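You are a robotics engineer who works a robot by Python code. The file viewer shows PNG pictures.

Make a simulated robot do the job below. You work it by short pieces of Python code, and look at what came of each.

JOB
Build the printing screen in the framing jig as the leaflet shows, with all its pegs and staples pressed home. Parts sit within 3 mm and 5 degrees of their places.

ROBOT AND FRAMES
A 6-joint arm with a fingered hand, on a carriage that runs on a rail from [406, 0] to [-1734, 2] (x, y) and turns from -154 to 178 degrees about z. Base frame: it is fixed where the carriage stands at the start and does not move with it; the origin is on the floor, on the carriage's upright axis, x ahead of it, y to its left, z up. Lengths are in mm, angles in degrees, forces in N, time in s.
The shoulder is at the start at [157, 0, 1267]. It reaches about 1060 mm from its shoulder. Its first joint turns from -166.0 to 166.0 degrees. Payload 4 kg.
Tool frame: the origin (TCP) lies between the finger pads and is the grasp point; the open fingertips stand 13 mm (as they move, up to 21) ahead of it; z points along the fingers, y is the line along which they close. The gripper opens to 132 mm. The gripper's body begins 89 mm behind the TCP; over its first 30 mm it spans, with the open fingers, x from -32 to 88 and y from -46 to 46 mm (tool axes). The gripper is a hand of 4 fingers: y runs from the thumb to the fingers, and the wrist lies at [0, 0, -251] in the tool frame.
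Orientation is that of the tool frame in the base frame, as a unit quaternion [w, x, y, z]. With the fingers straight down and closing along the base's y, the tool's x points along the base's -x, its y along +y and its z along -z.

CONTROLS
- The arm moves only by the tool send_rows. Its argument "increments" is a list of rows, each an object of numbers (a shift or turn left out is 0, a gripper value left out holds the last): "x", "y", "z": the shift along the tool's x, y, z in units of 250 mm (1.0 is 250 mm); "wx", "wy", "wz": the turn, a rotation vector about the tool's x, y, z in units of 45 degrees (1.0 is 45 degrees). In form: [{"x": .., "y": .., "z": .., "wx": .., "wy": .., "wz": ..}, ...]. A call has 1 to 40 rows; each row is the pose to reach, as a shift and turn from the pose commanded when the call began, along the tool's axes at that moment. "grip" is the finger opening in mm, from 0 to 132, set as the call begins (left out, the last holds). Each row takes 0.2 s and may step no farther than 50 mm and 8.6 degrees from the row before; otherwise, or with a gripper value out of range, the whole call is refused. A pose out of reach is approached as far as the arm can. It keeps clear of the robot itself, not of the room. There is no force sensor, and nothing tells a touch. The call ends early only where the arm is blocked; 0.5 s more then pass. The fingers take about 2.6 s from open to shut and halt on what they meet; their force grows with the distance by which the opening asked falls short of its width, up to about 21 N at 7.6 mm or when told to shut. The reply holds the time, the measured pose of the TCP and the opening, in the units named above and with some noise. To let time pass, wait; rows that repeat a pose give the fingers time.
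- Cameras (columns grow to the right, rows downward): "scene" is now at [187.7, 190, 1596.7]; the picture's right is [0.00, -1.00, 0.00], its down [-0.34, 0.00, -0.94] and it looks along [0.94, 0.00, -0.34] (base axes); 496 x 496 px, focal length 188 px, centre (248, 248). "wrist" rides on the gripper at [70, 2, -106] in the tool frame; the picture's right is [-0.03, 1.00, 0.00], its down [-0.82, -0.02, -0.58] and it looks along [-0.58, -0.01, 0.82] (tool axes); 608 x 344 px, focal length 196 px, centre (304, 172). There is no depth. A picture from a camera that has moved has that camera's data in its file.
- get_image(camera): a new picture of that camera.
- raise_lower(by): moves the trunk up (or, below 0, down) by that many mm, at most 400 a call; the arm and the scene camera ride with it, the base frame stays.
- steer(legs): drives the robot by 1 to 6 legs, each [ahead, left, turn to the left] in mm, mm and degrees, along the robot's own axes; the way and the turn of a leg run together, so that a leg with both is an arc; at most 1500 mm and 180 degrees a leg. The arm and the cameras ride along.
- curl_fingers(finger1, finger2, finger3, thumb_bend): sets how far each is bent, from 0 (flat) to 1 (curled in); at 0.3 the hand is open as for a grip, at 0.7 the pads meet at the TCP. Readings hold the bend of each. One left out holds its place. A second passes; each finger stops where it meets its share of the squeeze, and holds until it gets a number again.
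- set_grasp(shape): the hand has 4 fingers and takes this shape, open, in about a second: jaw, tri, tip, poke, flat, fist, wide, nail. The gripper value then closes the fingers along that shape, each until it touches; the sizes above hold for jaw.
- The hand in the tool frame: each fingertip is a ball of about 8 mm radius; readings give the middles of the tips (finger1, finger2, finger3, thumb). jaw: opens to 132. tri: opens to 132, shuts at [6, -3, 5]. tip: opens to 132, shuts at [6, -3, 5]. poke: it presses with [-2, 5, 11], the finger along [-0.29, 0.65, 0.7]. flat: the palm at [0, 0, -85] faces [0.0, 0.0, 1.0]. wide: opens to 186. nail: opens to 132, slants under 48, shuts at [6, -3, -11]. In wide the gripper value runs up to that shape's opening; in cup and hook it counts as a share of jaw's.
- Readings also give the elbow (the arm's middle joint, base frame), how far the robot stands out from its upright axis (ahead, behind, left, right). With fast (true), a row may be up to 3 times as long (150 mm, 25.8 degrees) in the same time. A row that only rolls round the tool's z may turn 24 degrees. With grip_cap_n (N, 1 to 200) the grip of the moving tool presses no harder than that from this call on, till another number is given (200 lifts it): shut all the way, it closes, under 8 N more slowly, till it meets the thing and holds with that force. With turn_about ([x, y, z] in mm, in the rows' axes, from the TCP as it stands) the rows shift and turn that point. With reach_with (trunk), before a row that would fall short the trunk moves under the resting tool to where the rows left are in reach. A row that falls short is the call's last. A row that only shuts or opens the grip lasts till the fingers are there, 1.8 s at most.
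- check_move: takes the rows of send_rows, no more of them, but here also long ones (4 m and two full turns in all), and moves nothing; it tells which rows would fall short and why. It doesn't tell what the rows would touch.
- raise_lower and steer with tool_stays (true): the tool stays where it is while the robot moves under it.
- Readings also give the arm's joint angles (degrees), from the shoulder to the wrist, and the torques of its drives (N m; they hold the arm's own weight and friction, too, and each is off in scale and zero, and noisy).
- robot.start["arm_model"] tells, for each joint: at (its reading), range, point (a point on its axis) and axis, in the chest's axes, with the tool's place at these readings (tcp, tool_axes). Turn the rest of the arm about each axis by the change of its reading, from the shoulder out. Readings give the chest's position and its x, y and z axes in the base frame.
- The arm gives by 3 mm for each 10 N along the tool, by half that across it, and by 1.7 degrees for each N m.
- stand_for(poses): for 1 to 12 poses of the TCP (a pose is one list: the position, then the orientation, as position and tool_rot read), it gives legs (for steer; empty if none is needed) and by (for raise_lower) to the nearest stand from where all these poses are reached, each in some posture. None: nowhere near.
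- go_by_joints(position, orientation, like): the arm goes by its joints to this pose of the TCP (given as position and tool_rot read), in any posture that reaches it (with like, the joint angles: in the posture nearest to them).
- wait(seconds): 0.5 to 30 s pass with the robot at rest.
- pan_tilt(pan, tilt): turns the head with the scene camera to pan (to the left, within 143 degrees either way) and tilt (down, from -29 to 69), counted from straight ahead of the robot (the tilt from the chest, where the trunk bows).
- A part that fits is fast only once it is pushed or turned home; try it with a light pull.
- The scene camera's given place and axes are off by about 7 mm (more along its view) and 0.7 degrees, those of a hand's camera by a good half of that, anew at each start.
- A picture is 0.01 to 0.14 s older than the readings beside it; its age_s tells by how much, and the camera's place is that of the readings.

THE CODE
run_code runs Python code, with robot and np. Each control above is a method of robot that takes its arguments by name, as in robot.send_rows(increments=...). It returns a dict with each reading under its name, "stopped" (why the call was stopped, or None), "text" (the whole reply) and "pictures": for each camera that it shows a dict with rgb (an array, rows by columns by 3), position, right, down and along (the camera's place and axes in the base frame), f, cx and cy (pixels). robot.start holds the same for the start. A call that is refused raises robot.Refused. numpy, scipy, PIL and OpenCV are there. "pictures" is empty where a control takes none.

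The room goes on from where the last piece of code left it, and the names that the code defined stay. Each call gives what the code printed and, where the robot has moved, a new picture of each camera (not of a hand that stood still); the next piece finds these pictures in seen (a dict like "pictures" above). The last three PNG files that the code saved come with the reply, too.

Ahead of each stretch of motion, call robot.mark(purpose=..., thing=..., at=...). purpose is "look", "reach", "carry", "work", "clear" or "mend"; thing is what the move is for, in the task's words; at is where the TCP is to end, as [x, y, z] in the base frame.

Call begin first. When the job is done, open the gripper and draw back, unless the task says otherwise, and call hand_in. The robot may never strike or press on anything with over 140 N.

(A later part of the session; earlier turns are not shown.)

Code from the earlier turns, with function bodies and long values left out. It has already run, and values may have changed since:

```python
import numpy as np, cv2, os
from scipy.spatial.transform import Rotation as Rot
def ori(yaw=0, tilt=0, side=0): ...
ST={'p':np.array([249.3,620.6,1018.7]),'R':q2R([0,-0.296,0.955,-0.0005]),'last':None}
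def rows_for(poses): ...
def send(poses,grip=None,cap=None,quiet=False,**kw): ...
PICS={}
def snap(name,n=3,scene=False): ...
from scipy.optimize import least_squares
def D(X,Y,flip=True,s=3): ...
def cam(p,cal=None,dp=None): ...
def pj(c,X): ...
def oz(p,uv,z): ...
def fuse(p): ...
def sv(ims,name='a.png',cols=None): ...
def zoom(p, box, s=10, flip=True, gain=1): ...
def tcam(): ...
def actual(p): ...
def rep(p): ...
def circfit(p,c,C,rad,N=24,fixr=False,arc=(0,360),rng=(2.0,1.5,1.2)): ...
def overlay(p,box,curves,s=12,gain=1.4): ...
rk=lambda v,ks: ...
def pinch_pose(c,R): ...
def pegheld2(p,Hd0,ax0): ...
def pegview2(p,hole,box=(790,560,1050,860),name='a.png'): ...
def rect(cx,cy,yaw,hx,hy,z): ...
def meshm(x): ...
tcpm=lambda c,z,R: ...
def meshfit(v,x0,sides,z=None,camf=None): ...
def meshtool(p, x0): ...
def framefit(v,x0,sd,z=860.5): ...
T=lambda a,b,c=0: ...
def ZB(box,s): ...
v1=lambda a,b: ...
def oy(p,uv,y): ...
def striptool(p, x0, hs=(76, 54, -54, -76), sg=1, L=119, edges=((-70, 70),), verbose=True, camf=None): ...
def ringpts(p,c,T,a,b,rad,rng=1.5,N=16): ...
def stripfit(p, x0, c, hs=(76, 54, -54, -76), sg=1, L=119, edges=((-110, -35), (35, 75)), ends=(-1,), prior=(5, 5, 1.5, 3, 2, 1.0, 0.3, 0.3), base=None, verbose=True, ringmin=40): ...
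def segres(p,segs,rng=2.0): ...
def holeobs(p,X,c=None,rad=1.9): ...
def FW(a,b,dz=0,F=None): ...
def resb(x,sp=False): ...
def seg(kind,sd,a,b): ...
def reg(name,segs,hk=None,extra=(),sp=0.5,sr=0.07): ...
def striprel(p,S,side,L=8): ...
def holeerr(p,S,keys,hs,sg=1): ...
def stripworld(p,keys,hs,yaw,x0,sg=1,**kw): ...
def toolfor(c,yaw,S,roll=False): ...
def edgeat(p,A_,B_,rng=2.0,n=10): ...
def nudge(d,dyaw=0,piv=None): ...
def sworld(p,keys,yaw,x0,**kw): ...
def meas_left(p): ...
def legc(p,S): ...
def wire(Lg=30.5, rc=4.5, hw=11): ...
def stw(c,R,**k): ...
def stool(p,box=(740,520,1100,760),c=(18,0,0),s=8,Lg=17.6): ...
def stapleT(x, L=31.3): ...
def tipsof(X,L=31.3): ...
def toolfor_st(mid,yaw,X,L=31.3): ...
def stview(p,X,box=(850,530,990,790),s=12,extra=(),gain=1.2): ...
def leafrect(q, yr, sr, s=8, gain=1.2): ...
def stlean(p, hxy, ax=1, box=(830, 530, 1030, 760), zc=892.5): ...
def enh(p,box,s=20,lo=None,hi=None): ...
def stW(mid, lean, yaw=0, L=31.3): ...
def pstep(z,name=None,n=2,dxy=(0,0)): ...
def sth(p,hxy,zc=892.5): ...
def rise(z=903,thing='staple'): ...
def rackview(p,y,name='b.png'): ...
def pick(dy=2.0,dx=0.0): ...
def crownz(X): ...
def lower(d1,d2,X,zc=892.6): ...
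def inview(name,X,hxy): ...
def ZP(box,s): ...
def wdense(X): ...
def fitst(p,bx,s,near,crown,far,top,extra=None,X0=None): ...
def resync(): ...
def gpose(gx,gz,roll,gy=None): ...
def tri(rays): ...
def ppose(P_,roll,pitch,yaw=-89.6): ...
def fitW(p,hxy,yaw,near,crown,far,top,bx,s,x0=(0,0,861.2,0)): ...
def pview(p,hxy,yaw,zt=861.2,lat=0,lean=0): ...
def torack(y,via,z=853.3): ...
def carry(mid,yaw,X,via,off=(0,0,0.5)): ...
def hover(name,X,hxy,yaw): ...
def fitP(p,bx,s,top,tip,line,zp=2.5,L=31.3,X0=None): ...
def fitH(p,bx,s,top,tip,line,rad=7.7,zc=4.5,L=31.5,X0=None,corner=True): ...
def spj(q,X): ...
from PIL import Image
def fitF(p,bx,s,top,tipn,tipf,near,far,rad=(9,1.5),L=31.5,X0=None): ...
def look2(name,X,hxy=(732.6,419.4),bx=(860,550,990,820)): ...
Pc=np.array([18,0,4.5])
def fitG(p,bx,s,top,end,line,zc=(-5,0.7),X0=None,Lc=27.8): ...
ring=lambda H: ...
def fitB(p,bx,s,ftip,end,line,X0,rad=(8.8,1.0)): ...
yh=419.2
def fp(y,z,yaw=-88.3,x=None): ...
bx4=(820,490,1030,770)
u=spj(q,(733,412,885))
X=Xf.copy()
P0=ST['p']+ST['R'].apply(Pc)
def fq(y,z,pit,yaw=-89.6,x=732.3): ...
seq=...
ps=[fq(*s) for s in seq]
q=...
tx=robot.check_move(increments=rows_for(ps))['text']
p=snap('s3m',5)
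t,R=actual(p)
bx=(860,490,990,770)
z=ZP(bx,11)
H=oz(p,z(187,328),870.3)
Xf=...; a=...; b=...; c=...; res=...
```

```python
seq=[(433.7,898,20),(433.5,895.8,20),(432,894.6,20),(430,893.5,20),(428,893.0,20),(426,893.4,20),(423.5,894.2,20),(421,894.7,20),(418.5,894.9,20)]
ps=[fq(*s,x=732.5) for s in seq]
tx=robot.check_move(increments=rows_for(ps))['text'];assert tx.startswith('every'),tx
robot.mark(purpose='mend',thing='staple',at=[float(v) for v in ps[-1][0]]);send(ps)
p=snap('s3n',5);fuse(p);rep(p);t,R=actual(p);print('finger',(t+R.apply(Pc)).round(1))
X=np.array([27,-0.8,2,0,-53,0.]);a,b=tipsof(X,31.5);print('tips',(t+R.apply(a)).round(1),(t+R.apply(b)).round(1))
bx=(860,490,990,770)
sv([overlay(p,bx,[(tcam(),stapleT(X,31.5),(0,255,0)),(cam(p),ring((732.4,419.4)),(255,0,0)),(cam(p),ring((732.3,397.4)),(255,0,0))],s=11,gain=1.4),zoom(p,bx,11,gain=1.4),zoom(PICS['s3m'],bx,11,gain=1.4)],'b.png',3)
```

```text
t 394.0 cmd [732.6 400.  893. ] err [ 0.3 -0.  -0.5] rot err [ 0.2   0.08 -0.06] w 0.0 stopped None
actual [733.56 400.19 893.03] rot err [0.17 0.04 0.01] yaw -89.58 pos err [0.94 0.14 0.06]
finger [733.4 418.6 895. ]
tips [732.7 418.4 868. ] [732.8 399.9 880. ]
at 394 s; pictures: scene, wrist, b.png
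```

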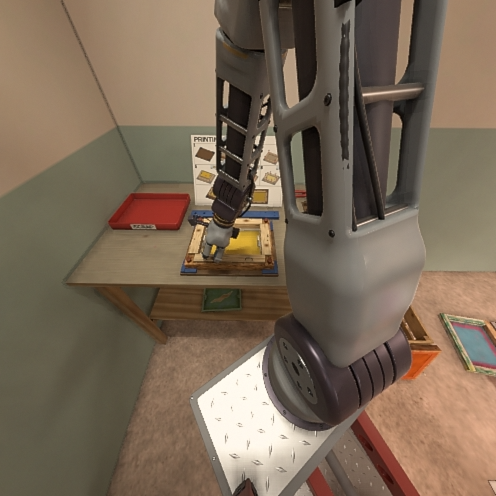

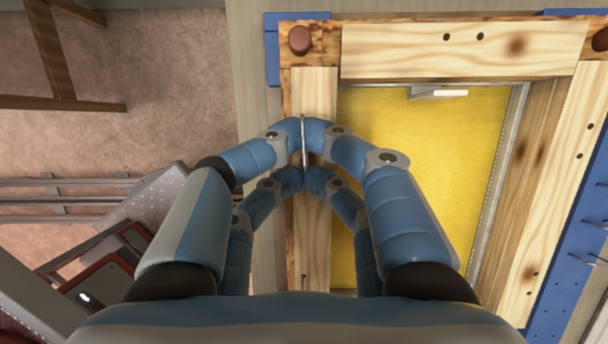

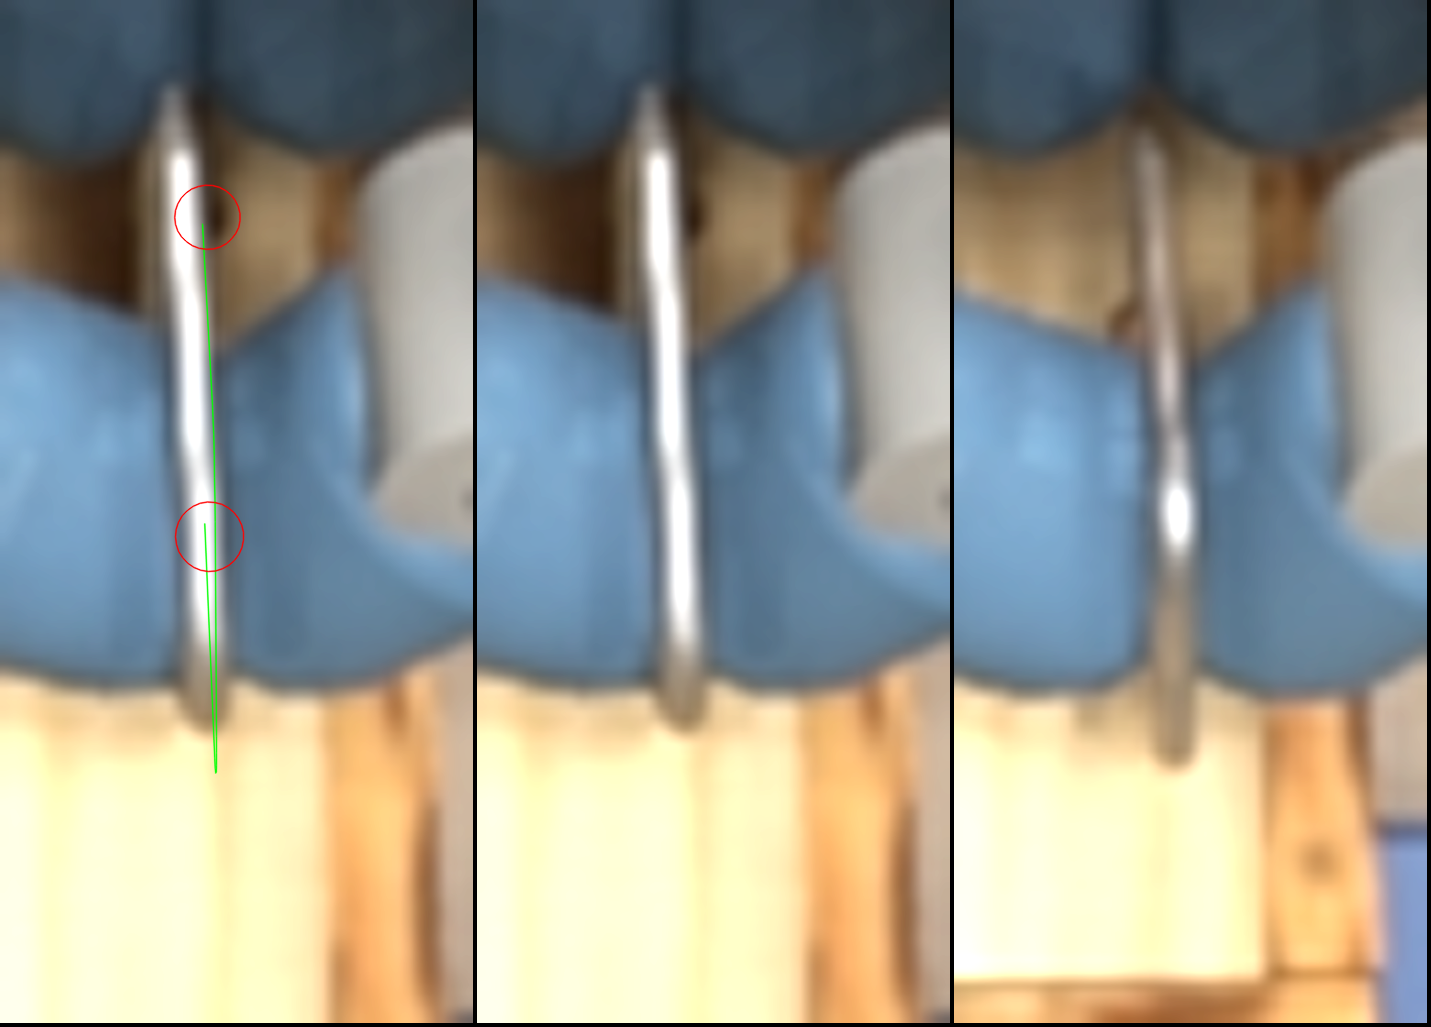

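```python
print(ST['last']['fingertips'])
for x0 in (-80,-100,-115):
    Xf,res,c=fitB(p,bx,11,(172,82),(205,735),[(181,180),(191,330),(195,420),(203,520),(206,600),(205,690)],[27,-0.3,5,-2,x0,-1]);print(Xf.round(1),res,c)
    a,b=tipsof(Xf,31.5);print('tips',(t+R.apply(a)).round(1),(t+R.apply(b)).round(1),'crown',(t+R.apply(Xf[:3])).round(1),'finger',(t+R.apply(Pc)).round(1))
# silhouettes predicted for a staple seated in its far corner
for ph in range(-40,-131,-10):
    Rr=Rot.from_euler('y',ph,degrees=True);Xc=np.r_[np.array([18,-0.3,4.5])-Rr.apply([-2.5,0,9]),0,ph,0];q_=pj(tcam(),wdense(Xc));u1,v1=D(bx[0],bx[1])
    print(ph,'tip',round((int(v1)-q_[-1,1])*11),'end',round((int(v1)-q_[:,1].min()+2.6)*11),'near tip',stapleT(Xc)[0].round(1),round((int(v1)-q_[0,1])*11))
q=snap('sc',12,scene=True);u=spj(q,(733,412,885))
im=cv2.resize(q['rgb'][int(u[1])-14:int(u[1])+12,int(u[0])-18:int(u[0])+18],None,fx=30,fy=30,interpolation=cv2.INTER_CUBIC)
Image.fromarray(im).save('a.png')
sv([enh(p,(870,490,980,620),20),enh(p,(870,620,980,750),20)],'b.png',2)
```

```text
[[17.8, 1.8, 2.2], [-18.2, 6.0, 5.2], [-17.8, -5.8, 5.6], [19.0, -1.9, 4.1]]
[ 26.6  -0.3   6.  -29.6 -85.5 -29.3] [ 0.  -0.1 -0.3  0.  -0.2 -0.2  0.4 -0.1 -0.1  0.1 -0.3  0.2 -0.8] [-2.1 -0.8  8.5]
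tips [734.4 403.  873.7] [734.6 394.  893.8] crown [733.1 427.2 896.6] finger [733.4 418.6 895. ]
[ 26.8  -0.3   7.1  85.  -92.3  85.1] [ 0.   0.  -0.3 -0.  -0.1 -0.2  0.4 -0.1  0.   0.1 -0.  -0.  -0.8] [-2.5 -0.8  8.8]
tips [734.5 402.  874.6] [734.6 394.4 895.2] crown [733.1 427.8 895.6] finger [733.4 418.6 895. ]
[  28.1    0.2    7.2    7.6 -117.2    5.2] [-0.1  1.1 -0.7 -1.2  0.2 -0.3  0.  -0.7 -0.3  0.9  1.4  2.3 -1.4] [ 2.2 -1.4 10.2]
tips [735.6 396.5 888.9] [734.5 399.1 910.7] crown [733.5 429.1 896. ] finger [733.4 418.6 895. ]
-40 tip 280 end 792 near tip [14.  -0.3 30.3] 604
-50 tip 228 end 792 near tip [ 9.6 -0.3 29.2] 536
-60 tip 182 end 786 near tip [ 5.4 -0.3 27.3] 468
-70 tip 142 end 775 near tip [ 1.7 -0.3 24.8] 401
-80 tip 110 end 759 near tip [-1.6 -0.3 21.7] 337
-90 tip 87 end 739 near tip [-4.3 -0.3 18. ] 276
-100 tip 75 end 716 near tip [-6.3 -0.3 13.9] 219
-110 tip 75 end 690 near tip [-7.6 -0.3  9.6] 167
-120 tip 88 end 699 near tip [-8.1 -0.3  5. ] 121
-130 tip 116 end 708 near tip [-7.8 -0.3  0.5] 84
at 394 s; pictures: a.png, b.png
```

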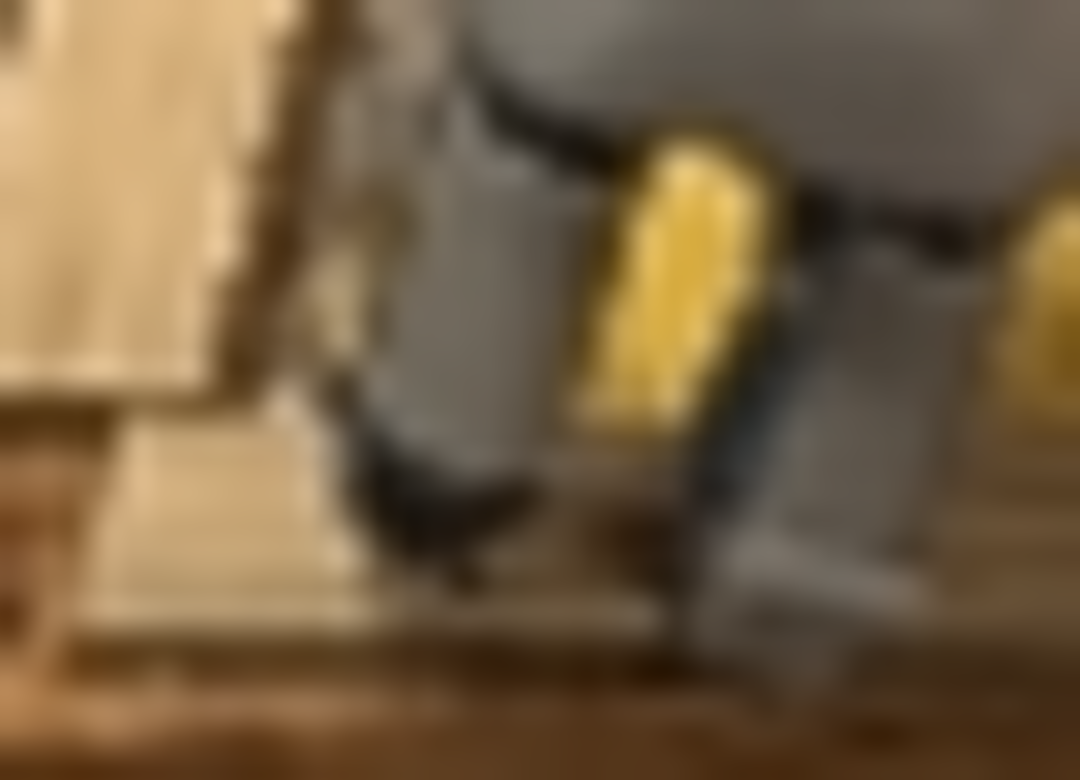

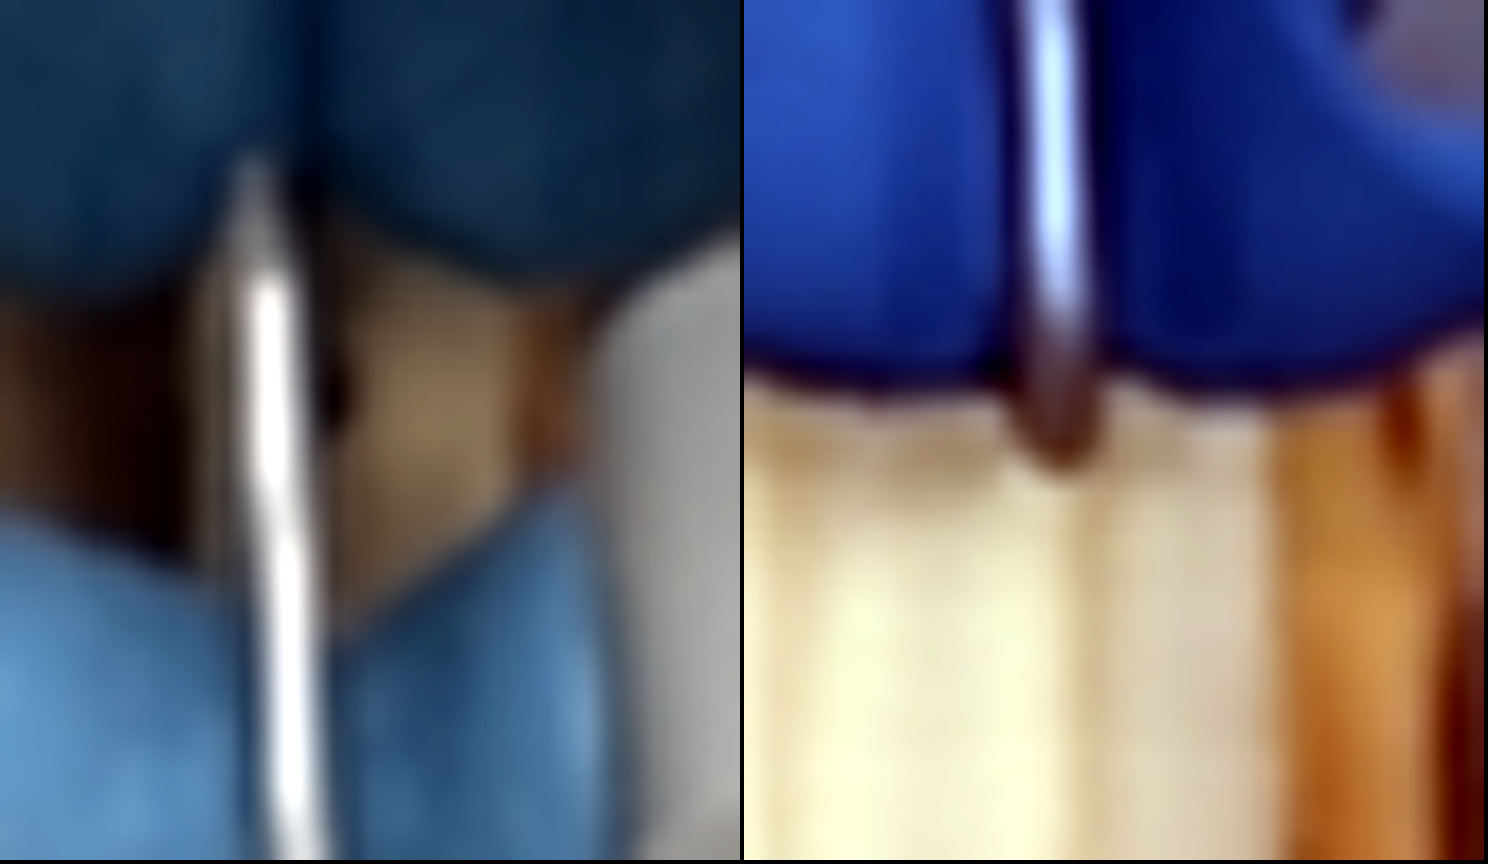

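```python
P0=ST['p']+ST['R'].apply(Pc)
seq=[(P0[1]+0.5,900,23),(P0[1]+2,906,30),(P0[1]+4.5,910,37),(P0[1]+7,912,44),(P0[1]+9,912.5,50),(P0[1]+10,912.5,52)]
ps=[fq(*s,x=731.5) for s in seq]
for q in ps: print((q[0]+q[1].apply([-3.8,0,18.7])).round(1),(q[0]+q[1].apply([-18,0,5])).round(1),(q[0]+q[1].apply([-35,0,-89])).round(1))
tx=robot.check_move(increments=rows_for(ps+[fq(405,884,44)]))['text'];print(tx);assert tx.startswith('every')
robot.mark(purpose='mend',thing='staple',at=[float(v) for v in ps[-1][0]]);send(ps)
r=robot.curl_fingers(finger2=0.12,finger3=0.12);ST['last']=r;print(r['text'])
p=snap('s3o',5);fuse(p);rep(p);t,R=actual(p);print('finger',(t+R.apply(Pc)).round(1))
bx=(840,380,1000,770)
sv([overlay(p,bx,[(cam(p),ring((732.4,419.4)),(255,0,0)),(cam(p),ring((732.3,397.4)),(255,0,0))],s=8,gain=1.2),zoom(p,bx,8,gain=1.2)],'b.png',2)
```

```text
[731.7 404.5 878.4] [731.8 386.1 885.5] [731.9 333.7 965.4]
[731.7 408.7 882.8] [731.8 389.6 887.6] [731.9 327.9 960.5]
[731.7 414.1 885.5] [731.8 394.6 887.9] [731.9 324.4 952.8]
[731.7 419.7 886.6] [731.8 400.  886.6] [731.9 322.4 942.4]
[731.7 424.4 886.7] [731.8 404.7 884.6] [731.9 321.8 932. ]
[731.7 426.3 886.6] [731.8 406.7 883.8] [731.9 322.2 928.3]
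every row is in reach
fingertips at the last pose, as now bent (base frame): [[734.0, 404.0, 885.0], [738.0, 380.0, 859.0], [726.0, 380.0, 859.0], [729.0, 406.0, 885.0]]
t 395.7 cmd [731.6 413.9 901.1] err [0.6 0.7 0.2] rot err [ 0.08 -0.08 -0.35] w 0.0 stopped None
clock: 397.0
position: [732.1, 414.5, 901.2]
tool_rot: [-0.308, 0.633, 0.638, 0.31]
gripper_width: 0.0
shape: fingers
bend: [0.71, 0.63, 0.63, 0.7]
fingertips: [[17.7, 4.8, 5.8], [-17.1, 17.9, 8.9], [-18.5, -17.3, 8.3], [20.1, -3.1, 5.2]]
joint angles: [24.7, 30.1, 0.0, 144.4, 95.5, 51.2, -83.4]
joint torques: [-1.58, -23.84, 0.59, -2.61, -0.21, 1.08, 0.18]
elbow: [656.1, 206.0, 1427.1]
trunk travel left (down, up): [-394.0, 234.0]
robot x, y, heading: [179.0, -0.2, 34.1]
stands out: [726.0, 1839.0, 1321.0, 367.0]
chest position: [413.1, 161.6, 1081.5]
chest axes: [[0.8246, 0.5657, 0.0], [-0.5657, 0.8246, 0.0], [0.0, 0.0, 1.0]]
head pan, tilt: [-33.9, 48.0]
actual [732.39 414.15 901.7 ] rot err [-0.09 -0.03 -0.04] yaw -89.35 pos err [0.76 0.28 0.62]
finger [732.3 428.8 913.1]
at 397 s; pictures: scene, wrist, b.png
```

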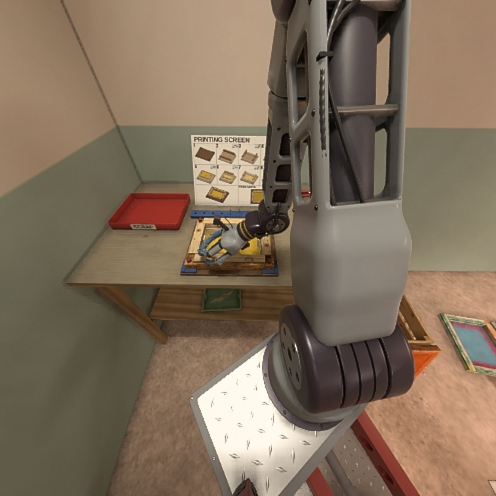

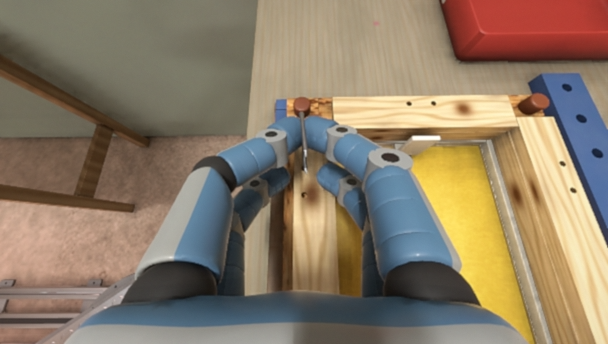

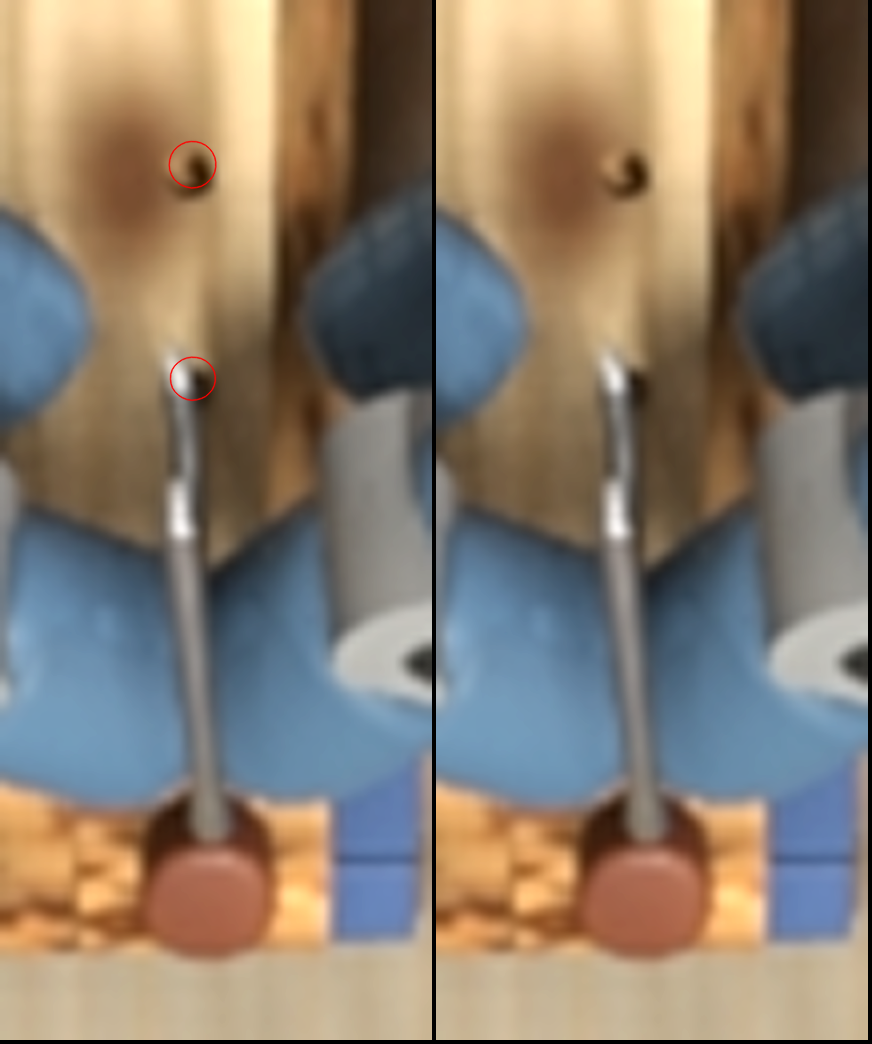

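```python
r=robot.get_image(camera='wrist');print({k:r[k] for k in r if k not in('pictures','text')})
bx=(865,480,965,730)
sv([zoom(p,bx,12,gain=1.1),enh(p,(870,490,950,610),24)],'b.png',2)
```

```text
{'stopped': None, 'taken': ''}
at 397 s; pictures: b.png
```

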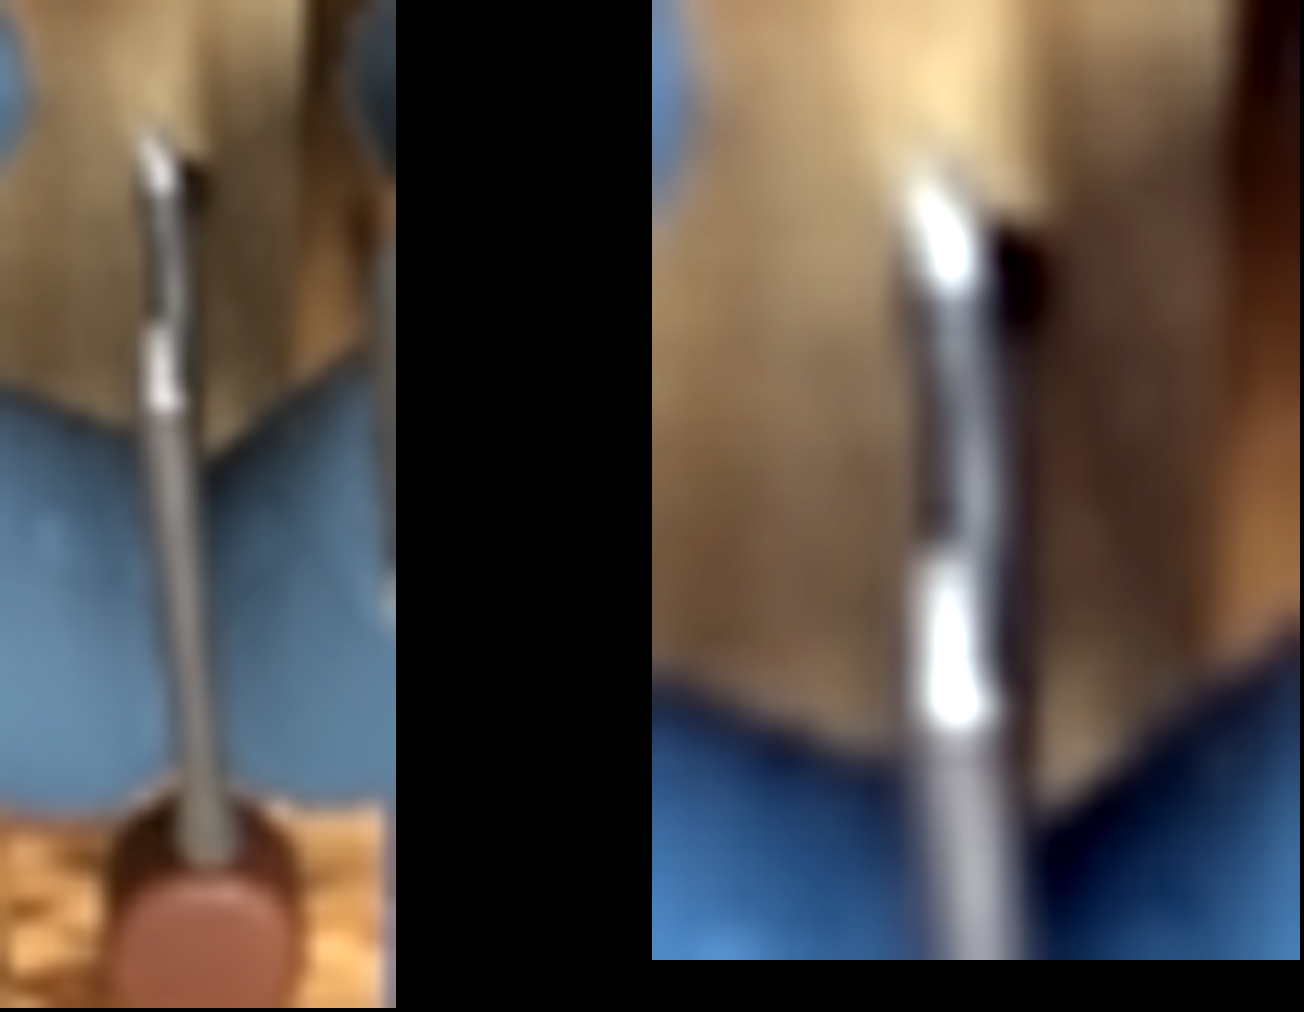

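```python
import inspect
p=snap('s3p',6);fuse(p);rep(p)
from PIL import Image
Image.fromarray(p['rgb']).resize((1824,1032),Image.LANCZOS).save('a.png')
bx=(865,480,965,730)
print(p['rgb'].shape)
```

```text
actual [732.39 414.15 901.7 ] rot err [-0.09 -0.03 -0.04] yaw -89.35 pos err [0.76 0.28 0.62]
(344, 608, 3)
at 397 s; pictures: a.png
```

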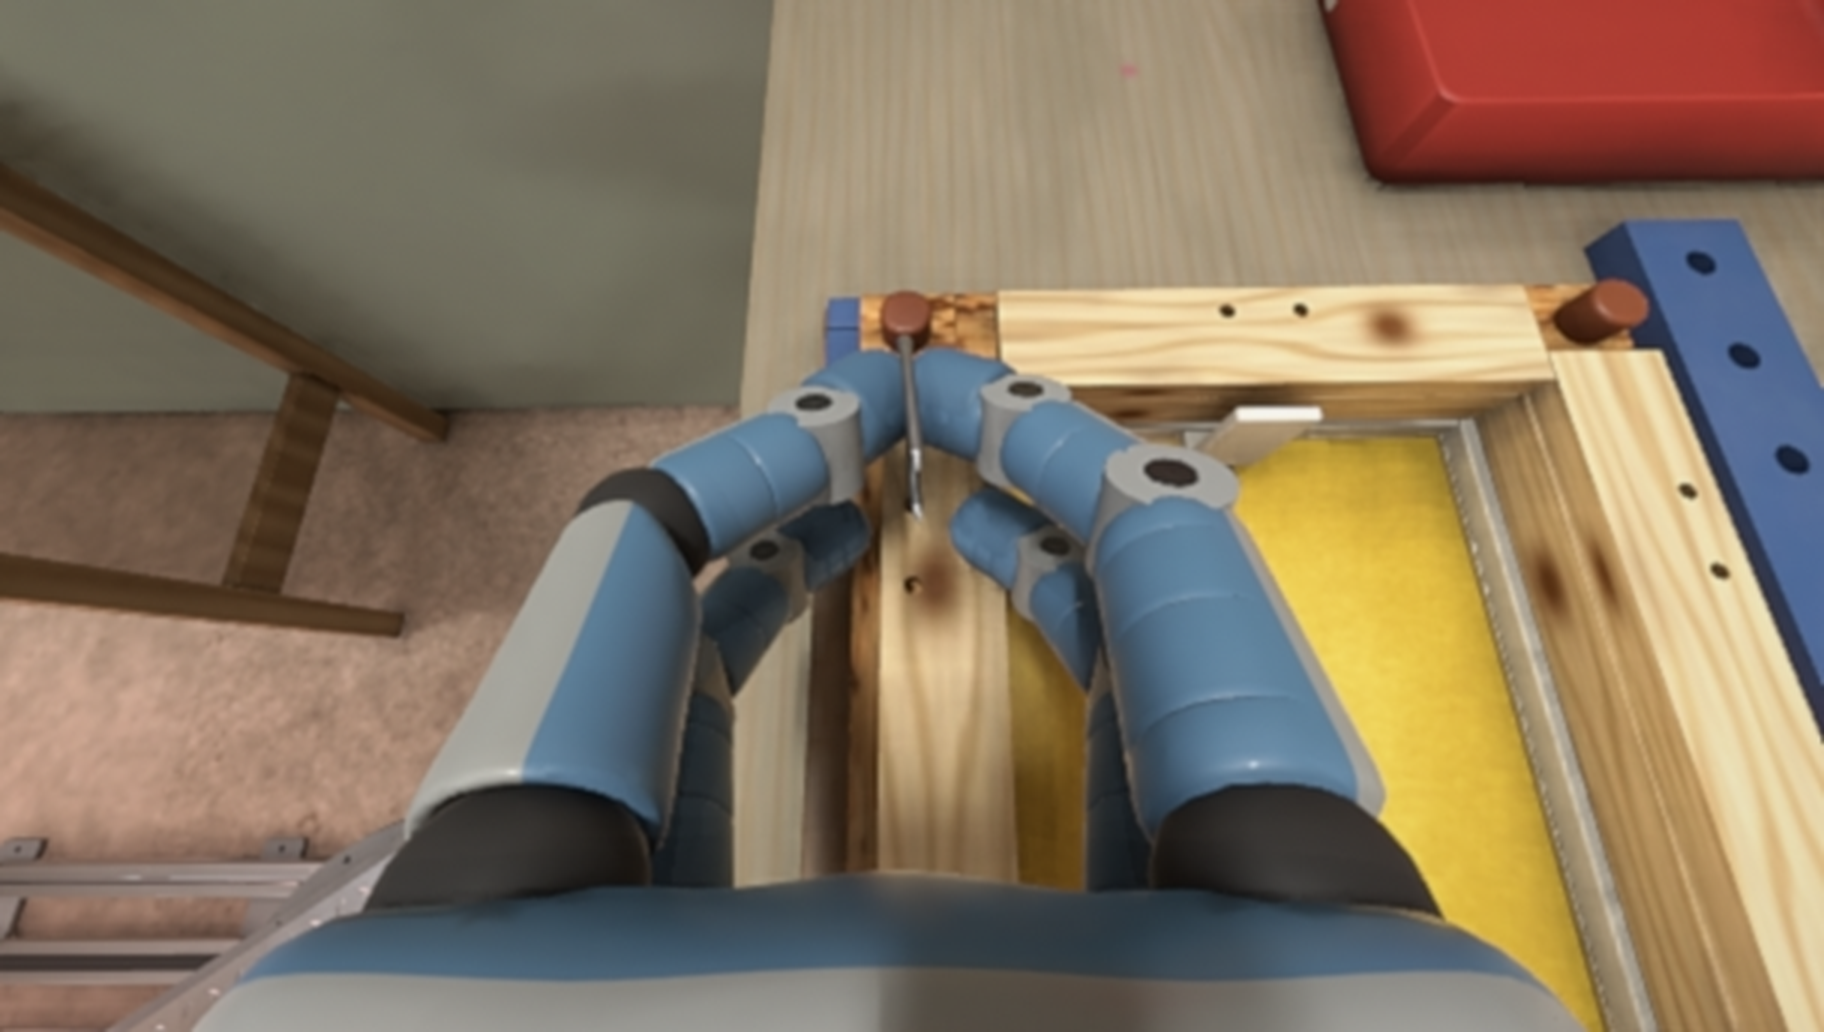

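```python
bx=(865,480,965,730)
sv([zoom(p,bx,12,gain=1.3),enh(p,(880,490,940,610),24)],'b.png',2)
t,R=actual(p)
print(cam(p)[0])
for h in [(732.4,419.4),(732.3,397.4)]:
    print(circfit(p,cam(p),(h[0],h[1],870.3),2.3,fixr=True))
```

```text
[ 733.28525539  372.06580629 1024.01168465]
(array([732.17, 419.74,   2.3 ]), 10, 0.15)
(array([732.68, 398.47,   2.29]), 20, 0.07)
at 397 s; pictures: b.png
```

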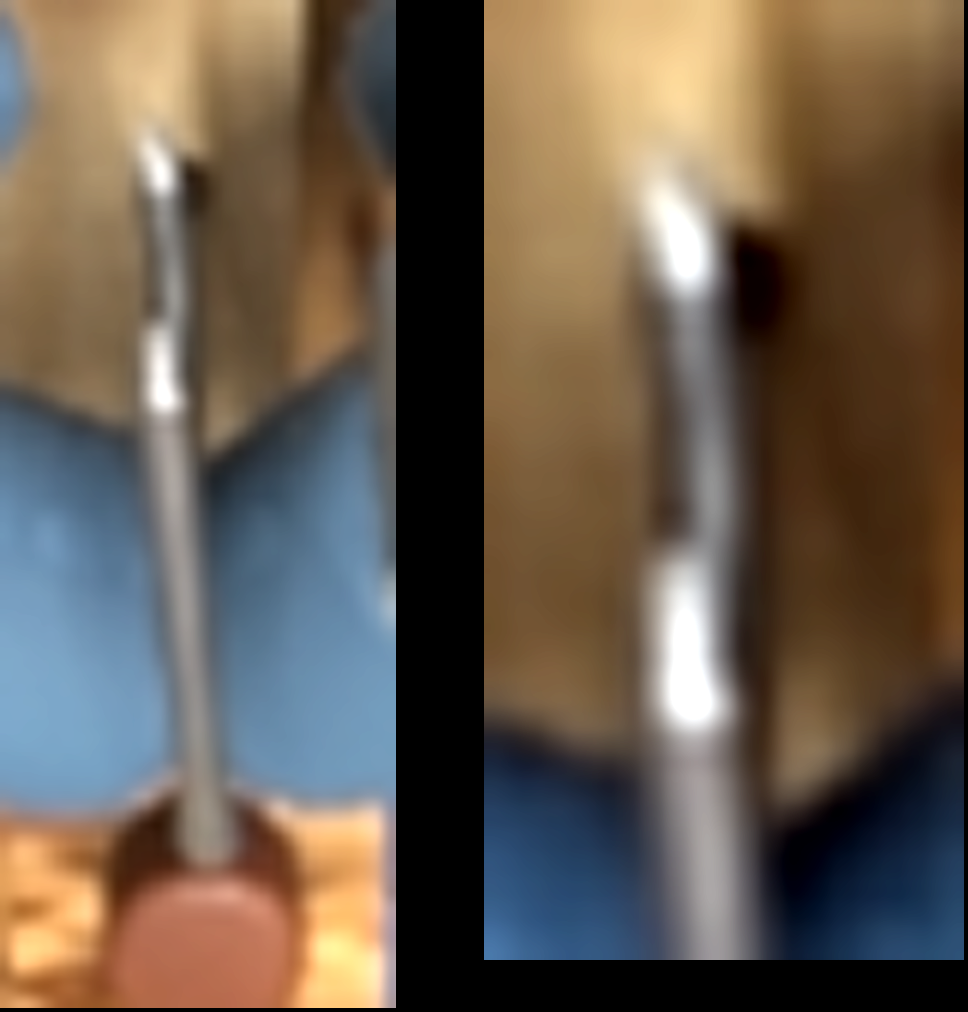

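```python
ks=[k for k in PICS if k.startswith('s3')];print(ks)
for k in ks:
    q=PICS[k];print(k,q['cp'].round(1),np.degrees((q['cR']*ori(-89.6).inv()).as_rotvec()).round(1))
bx=(870,470,955,800)
sv([zoom(PICS[k],bx,8,gain=1.4) for k in ks[-8:]],'b.png',8)
```

```text
['s3', 's3a', 's3b', 's3c', 's3d', 's3e', 's3f', 's3g', 's3h', 's3i', 's3j', 's3k', 's3l', 's3m', 's3n', 's3o', 's3p']
s3 [946.3 239.3 982.9] [-17.9 -18.1  88.4]
s3a [1049.7  246.2  856.4] [ 0.   0.  89.6]
s3b [1049.7  245.9  855.6] [ 0.   0.  89.6]
s3c [1049.7  244.4  877.6] [ 0.   0.  89.6]
s3d [732.4 390.1 907.7] [ 0.7 -4.8  0.1]
s3e [732.4 390.1 907.7] [ 0.7 -4.8  0.1]
s3f [733.1 394.7 909.2] [-27.9  -4.7   1.3]
s3g [733.1 385.1 911. ] [-27.8  -5.6   4.9]
s3h [733.2 386.7 903.8] [-27.8  -5.6   4.9]
s3i [732.5 384.6 899.8] [0.  0.  4.6]
s3j [731. 395. 902.] [ 0.   0.  -0.2]
s3k [732.6 391.  900.2] [0.  0.  1.6]
s3l [732.9 398.7 899.4] [0.  0.  1.3]
s3m [732.4 415.2 898.6] [20.  0.  0.]
s3n [732.6 400.  893. ] [20.  0.  0.]
s3o [731.6 413.9 901.1] [52.  0.  0.]
s3p [731.6 413.9 901.1] [52.  0.  0.]
at 397 s; pictures: b.png
```

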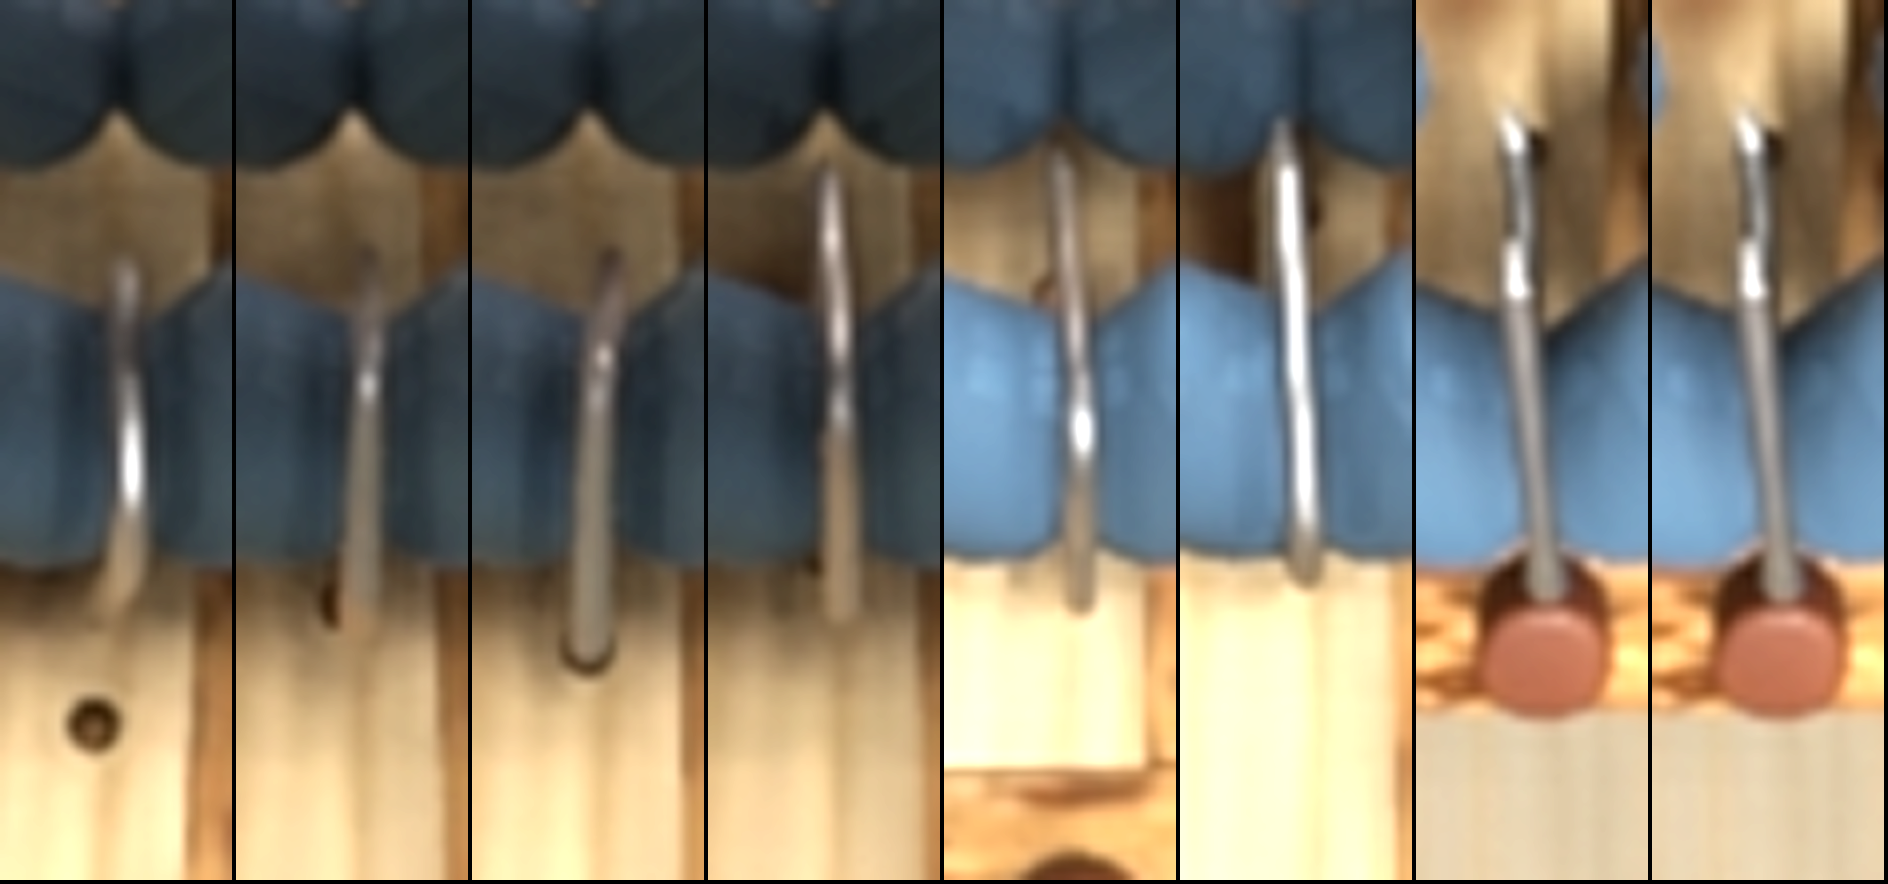

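```python
bx=(865,480,965,730);z=ZP(bx,12)
def st2(a,L=31.5):
    # a = pitch, lateral(u), depth(d), y0, yaw, lean ; finger centre at (u,0,d) in staple frame
    W_=wire(Lg=L)[:,[1,0,2]];d=np.r_[0,np.cumsum(np.linalg.norm(np.diff(W_,axis=0),axis=1))];t=np.linspace(0,d[-1],600);W_=np.stack([np.interp(t,d,W_[:,i]) for i in range(3)],1)
    Rr=Rot.from_euler('x',a[5],degrees=True)*Rot.from_euler('z',a[4],degrees=True)*Rot.from_euler('y',a[0],degrees=True)
    return Rr.apply(W_-[a[1],0,a[2]])+[18.5,a[3],5.0]
def rows_(a):
    q=pj(tcam(),st2(a));return q
for name,(vn,vf) in {'A far on top':(328,130),'B near on top':(130,328)}.items():
  for u in [-2.5,0,2.5]:
    def f(b):
        q=rows_([b[0],u,b[1],0,0,0]);k=q[:,1].argmin()
        return [q[0,1]-z(0,vn)[1],q[-1,1]-z(0,vf)[1],q[k,1]-1.5*196/112-z(0,868)[1]]
    s_=least_squares(f,[-100 if name[0]=='A' else -150,9]);print(name,u,s_.x.round(1),s_.fun.round(1))
```

```text
A far on top -2.5 [-93.9   8.9] [-0.2 -1.1  1.1]
A far on top 0 [-93.5   9.9] [-0.1 -0.5  0.5]
A far on top 2.5 [-93.1  11. ] [ 0.   0.2 -0.2]
B near on top -2.5 [-149.8   10.7] [ 0.1  0.  -0.1]
B near on top 0 [-150.1    9.2] [ 0.7  0.1 -0.9]
B near on top 2.5 [-150.3    7.6] [ 1.3  0.2 -1.8]
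at 397 s; pictures: none, as the robot has not moved
```

```python
ps=[robot.get_image(camera='scene')['pictures']['scene'] for i in range(12)]
S=dict(ps[-1]);Sm=np.mean([q['rgb'] for q in ps],0)
print(S['position'])
t,R=actual(p)
WA=t+R.apply(st2([-93.5,0,9.9,0,0,0]));WB=t+R.apply(st2([-149.8,-2.5,10.7,0,0,0]))
print(WA[0],WA[-1],WB[0],WB[-1])
def sp(X):
    x=np.array(X)-np.array(S['position']);return np.stack([x@np.array(S['right']),x@np.array(S['down'])],-1)/(x@np.array(S['along']))[...,None]*S['f']+[S['cx'],S['cy']]
c=sp(np.array([732,425,905.]));u0,v0=int(c[0])-22,int(c[1])-22;s=20
im=cv2.resize(Sm[v0:v0+44,u0:u0+44].astype(np.float32),None,fx=s,fy=s,interpolation=cv2.INTER_CUBIC).clip(0,255).astype(np.uint8);im2=im.copy()
for W_,col in [(WA,(255,0,0)),(WB,(0,255,0))]:
    cv2.polylines(im2,[((sp(W_)-[u0,v0])*s).astype(np.int32)],False,col,1)
for h in [(732.4,419.4,870.3),(732.4,397.4,870.3)]:
    cv2.circle(im2,tuple(((sp(np.array(h))-[u0,v0])*s).astype(int)),6,(0,0,255),1)
sv([im,im2],'b.png',2)
```

```text
[ 332.3  279.4 1363.5]
[732.42355106 423.38585804 889.72227525] [732.39638527 406.93230724 904.3263818 ] [732.40594676 407.04103307 902.66264408] [732.26443479 410.06165485 924.4538308 ]
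at 397 s; pictures: b.png
```

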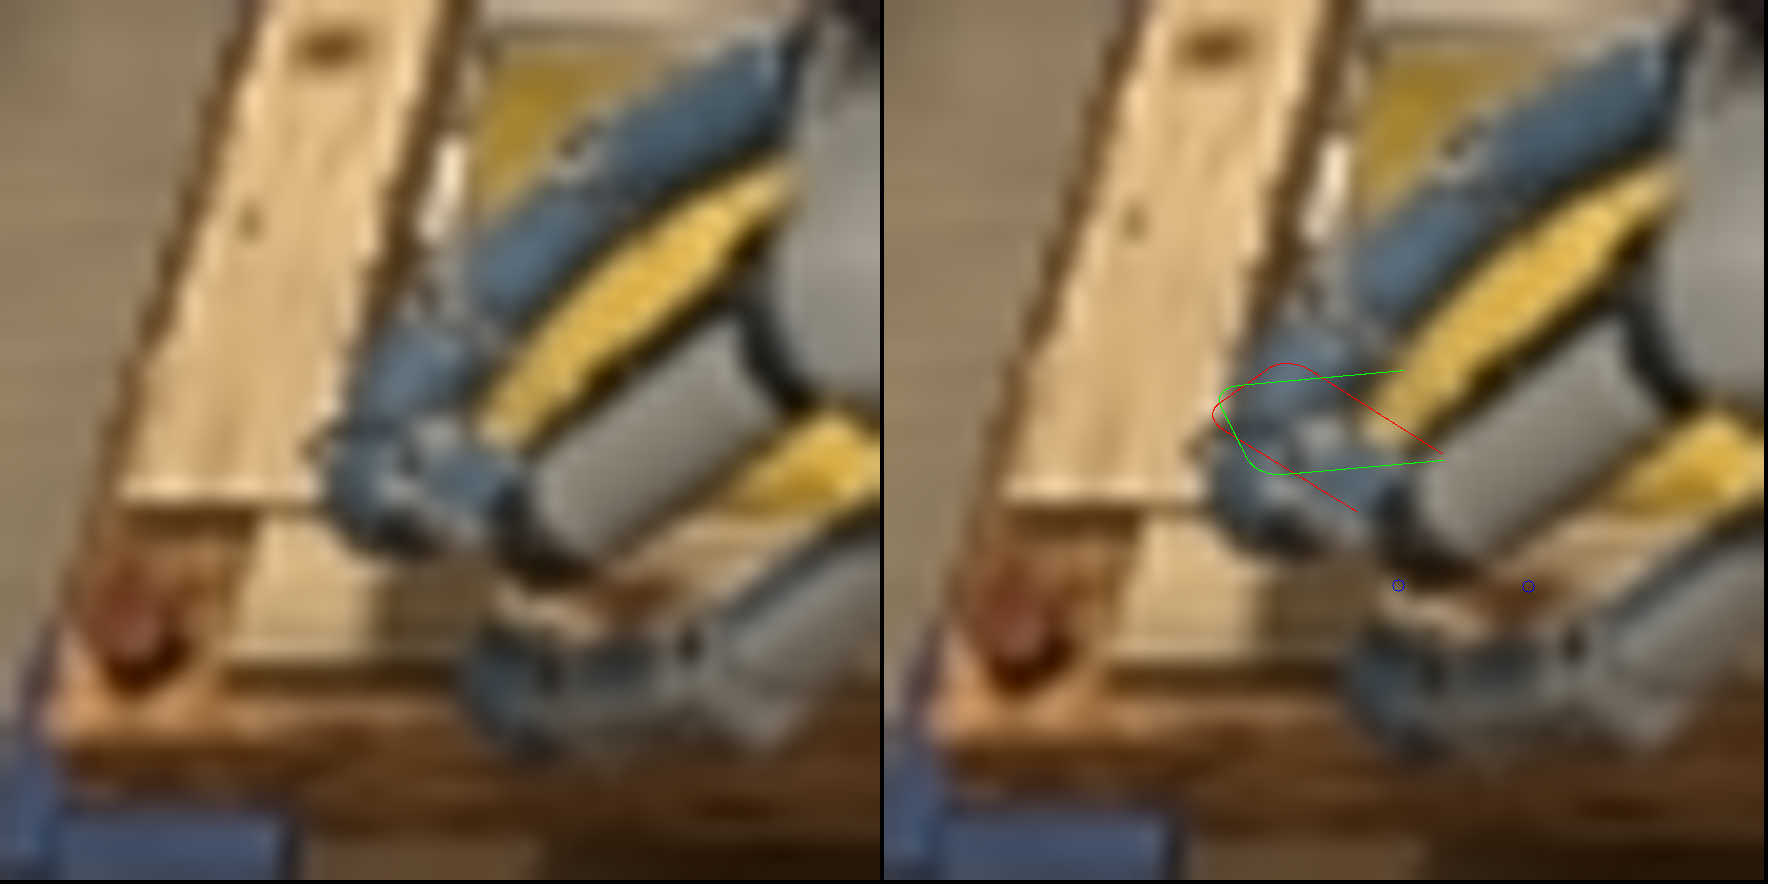

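```python
bx=(870,470,955,800);z8=ZP(bx,8);v1=z8(0,0)[1]
for u,d in [(-2.2,8.8),(2.2,8.8),(-2.2,11),(0,11)]:
  print('u,d',u,d)
  for pit in range(-40,-171,-10):
    q=pj(tcam(),st2([pit,u,d,0,0,0]));k=q[:,1].argmin()
    print('  ',pit,'near %.0f far %.0f end %.0f'%((v1-q[0,1])*8,(v1-q[-1,1])*8,(v1-q[k,1]+1.5*196/112)*8))
for k in ['s3k','s3l','s3m','s3n','s3o']:
    q=PICS[k];t,R=actual(q) if 'dp' in q else (q['cp'],q['cR']);print(k,(t+R.apply(Pc)).round(1),q['tips'])
sv([zoom(PICS[k],(885,490,945,720),16,gain=g) for k,g in [('s3l',1.3),('s3m',1.0),('s3n',0.9),('s3p',1.3)]],'b.png',4)
```

```text
u,d -2.2 8.8
   -40 near 498 far 263 end 636
   -50 near 448 far 225 end 636
   -60 near 398 far 191 end 632
   -70 near 350 far 162 end 624
   -80 near 303 far 138 end 613
   -90 near 259 far 122 end 598
   -100 near 217 far 113 end 582
   -110 near 180 far 114 end 564
   -120 near 147 far 124 end 571
   -130 near 121 far 145 end 579
   -140 near 101 far 178 end 584
   -150 near 90 far 221 end 586
   -160 near 88 far 274 end 586
   -170 near 97 far 335 end 584
u,d 2.2 8.8
   -40 near 451 far 216 end 579
   -50 near 405 far 179 end 584
   -60 near 359 far 146 end 586
   -70 near 315 far 120 end 586
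   -80 near 273 far 101 end 584
   -90 near 234 far 90 end 579
   -100 near 199 far 88 end 572
   -110 near 168 far 97 end 563
   -120 near 143 far 118 end 582
   -130 near 125 far 151 end 601
   -140 near 114 far 197 end 616
   -150 near 113 far 253 end 627
   -160 near 121 far 319 end 634
   -170 near 139 far 392 end 637
u,d -2.2 11
   -40 near 505 far 268 end 648
   -50 near 459 far 233 end 652
   -60 near 412 far 203 end 652
   -70 near 366 far 177 end 647
   -80 near 322 far 157 end 638
   -90 near 279 far 144 end 626
   -100 near 240 far 138 end 610
   -110 near 204 far 141 end 593
   -120 near 172 far 154 end 602
   -130 near 146 far 176 end 607
   -140 near 127 far 208 end 610
   -150 near 115 far 250 end 609
   -160 near 112 far 299 end 605
   -170 near 118 far 356 end 598
u,d 0 11
   -40 near 482 far 243 end 619
   -50 near 437 far 209 end 626
   -60 near 392 far 180 end 629
   -70 near 349 far 156 end 628
   -80 near 307 far 138 end 624
   -90 near 267 far 128 end 616
   -100 near 231 far 126 end 605
   -110 near 198 far 134 end 593
   -120 near 171 far 151 end 608
   -130 near 149 far 180 end 619
   -140 near 134 far 218 end 626
   -150 near 127 far 266 end 629
   -160 near 128 far 322 end 628
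   -170 near 139 far 384 end 624
s3k [732.  409.  895.7] [[17.7, 3.8, 3.8], [-18.2, 6.0, 5.2], [-17.8, -5.8, 5.6], [18.5, -5.3, 4.7]]
s3l [732.4 416.7 894.9] [[17.7, 3.8, 3.8], [-18.2, 6.0, 5.2], [-17.8, -5.8, 5.6], [18.5, -5.3, 4.7]]
s3m [732.3 433.7 900.5] [[17.7, 3.8, 3.8], [-18.2, 6.0, 5.2], [-17.8, -5.8, 5.6], [18.5, -5.3, 4.7]]
s3n [732.5 418.5 894.9] [[17.8, 1.8, 2.2], [-18.2, 6.0, 5.2], [-17.8, -5.8, 5.6], [19.0, -1.9, 4.1]]
s3o [731.5 428.5 912.5] [[17.7, 4.8, 5.8], [-17.1, 17.9, 8.9], [-18.5, -17.3, 8.3], [20.1, -3.1, 5.2]]
at 397 s; pictures: b.png
```

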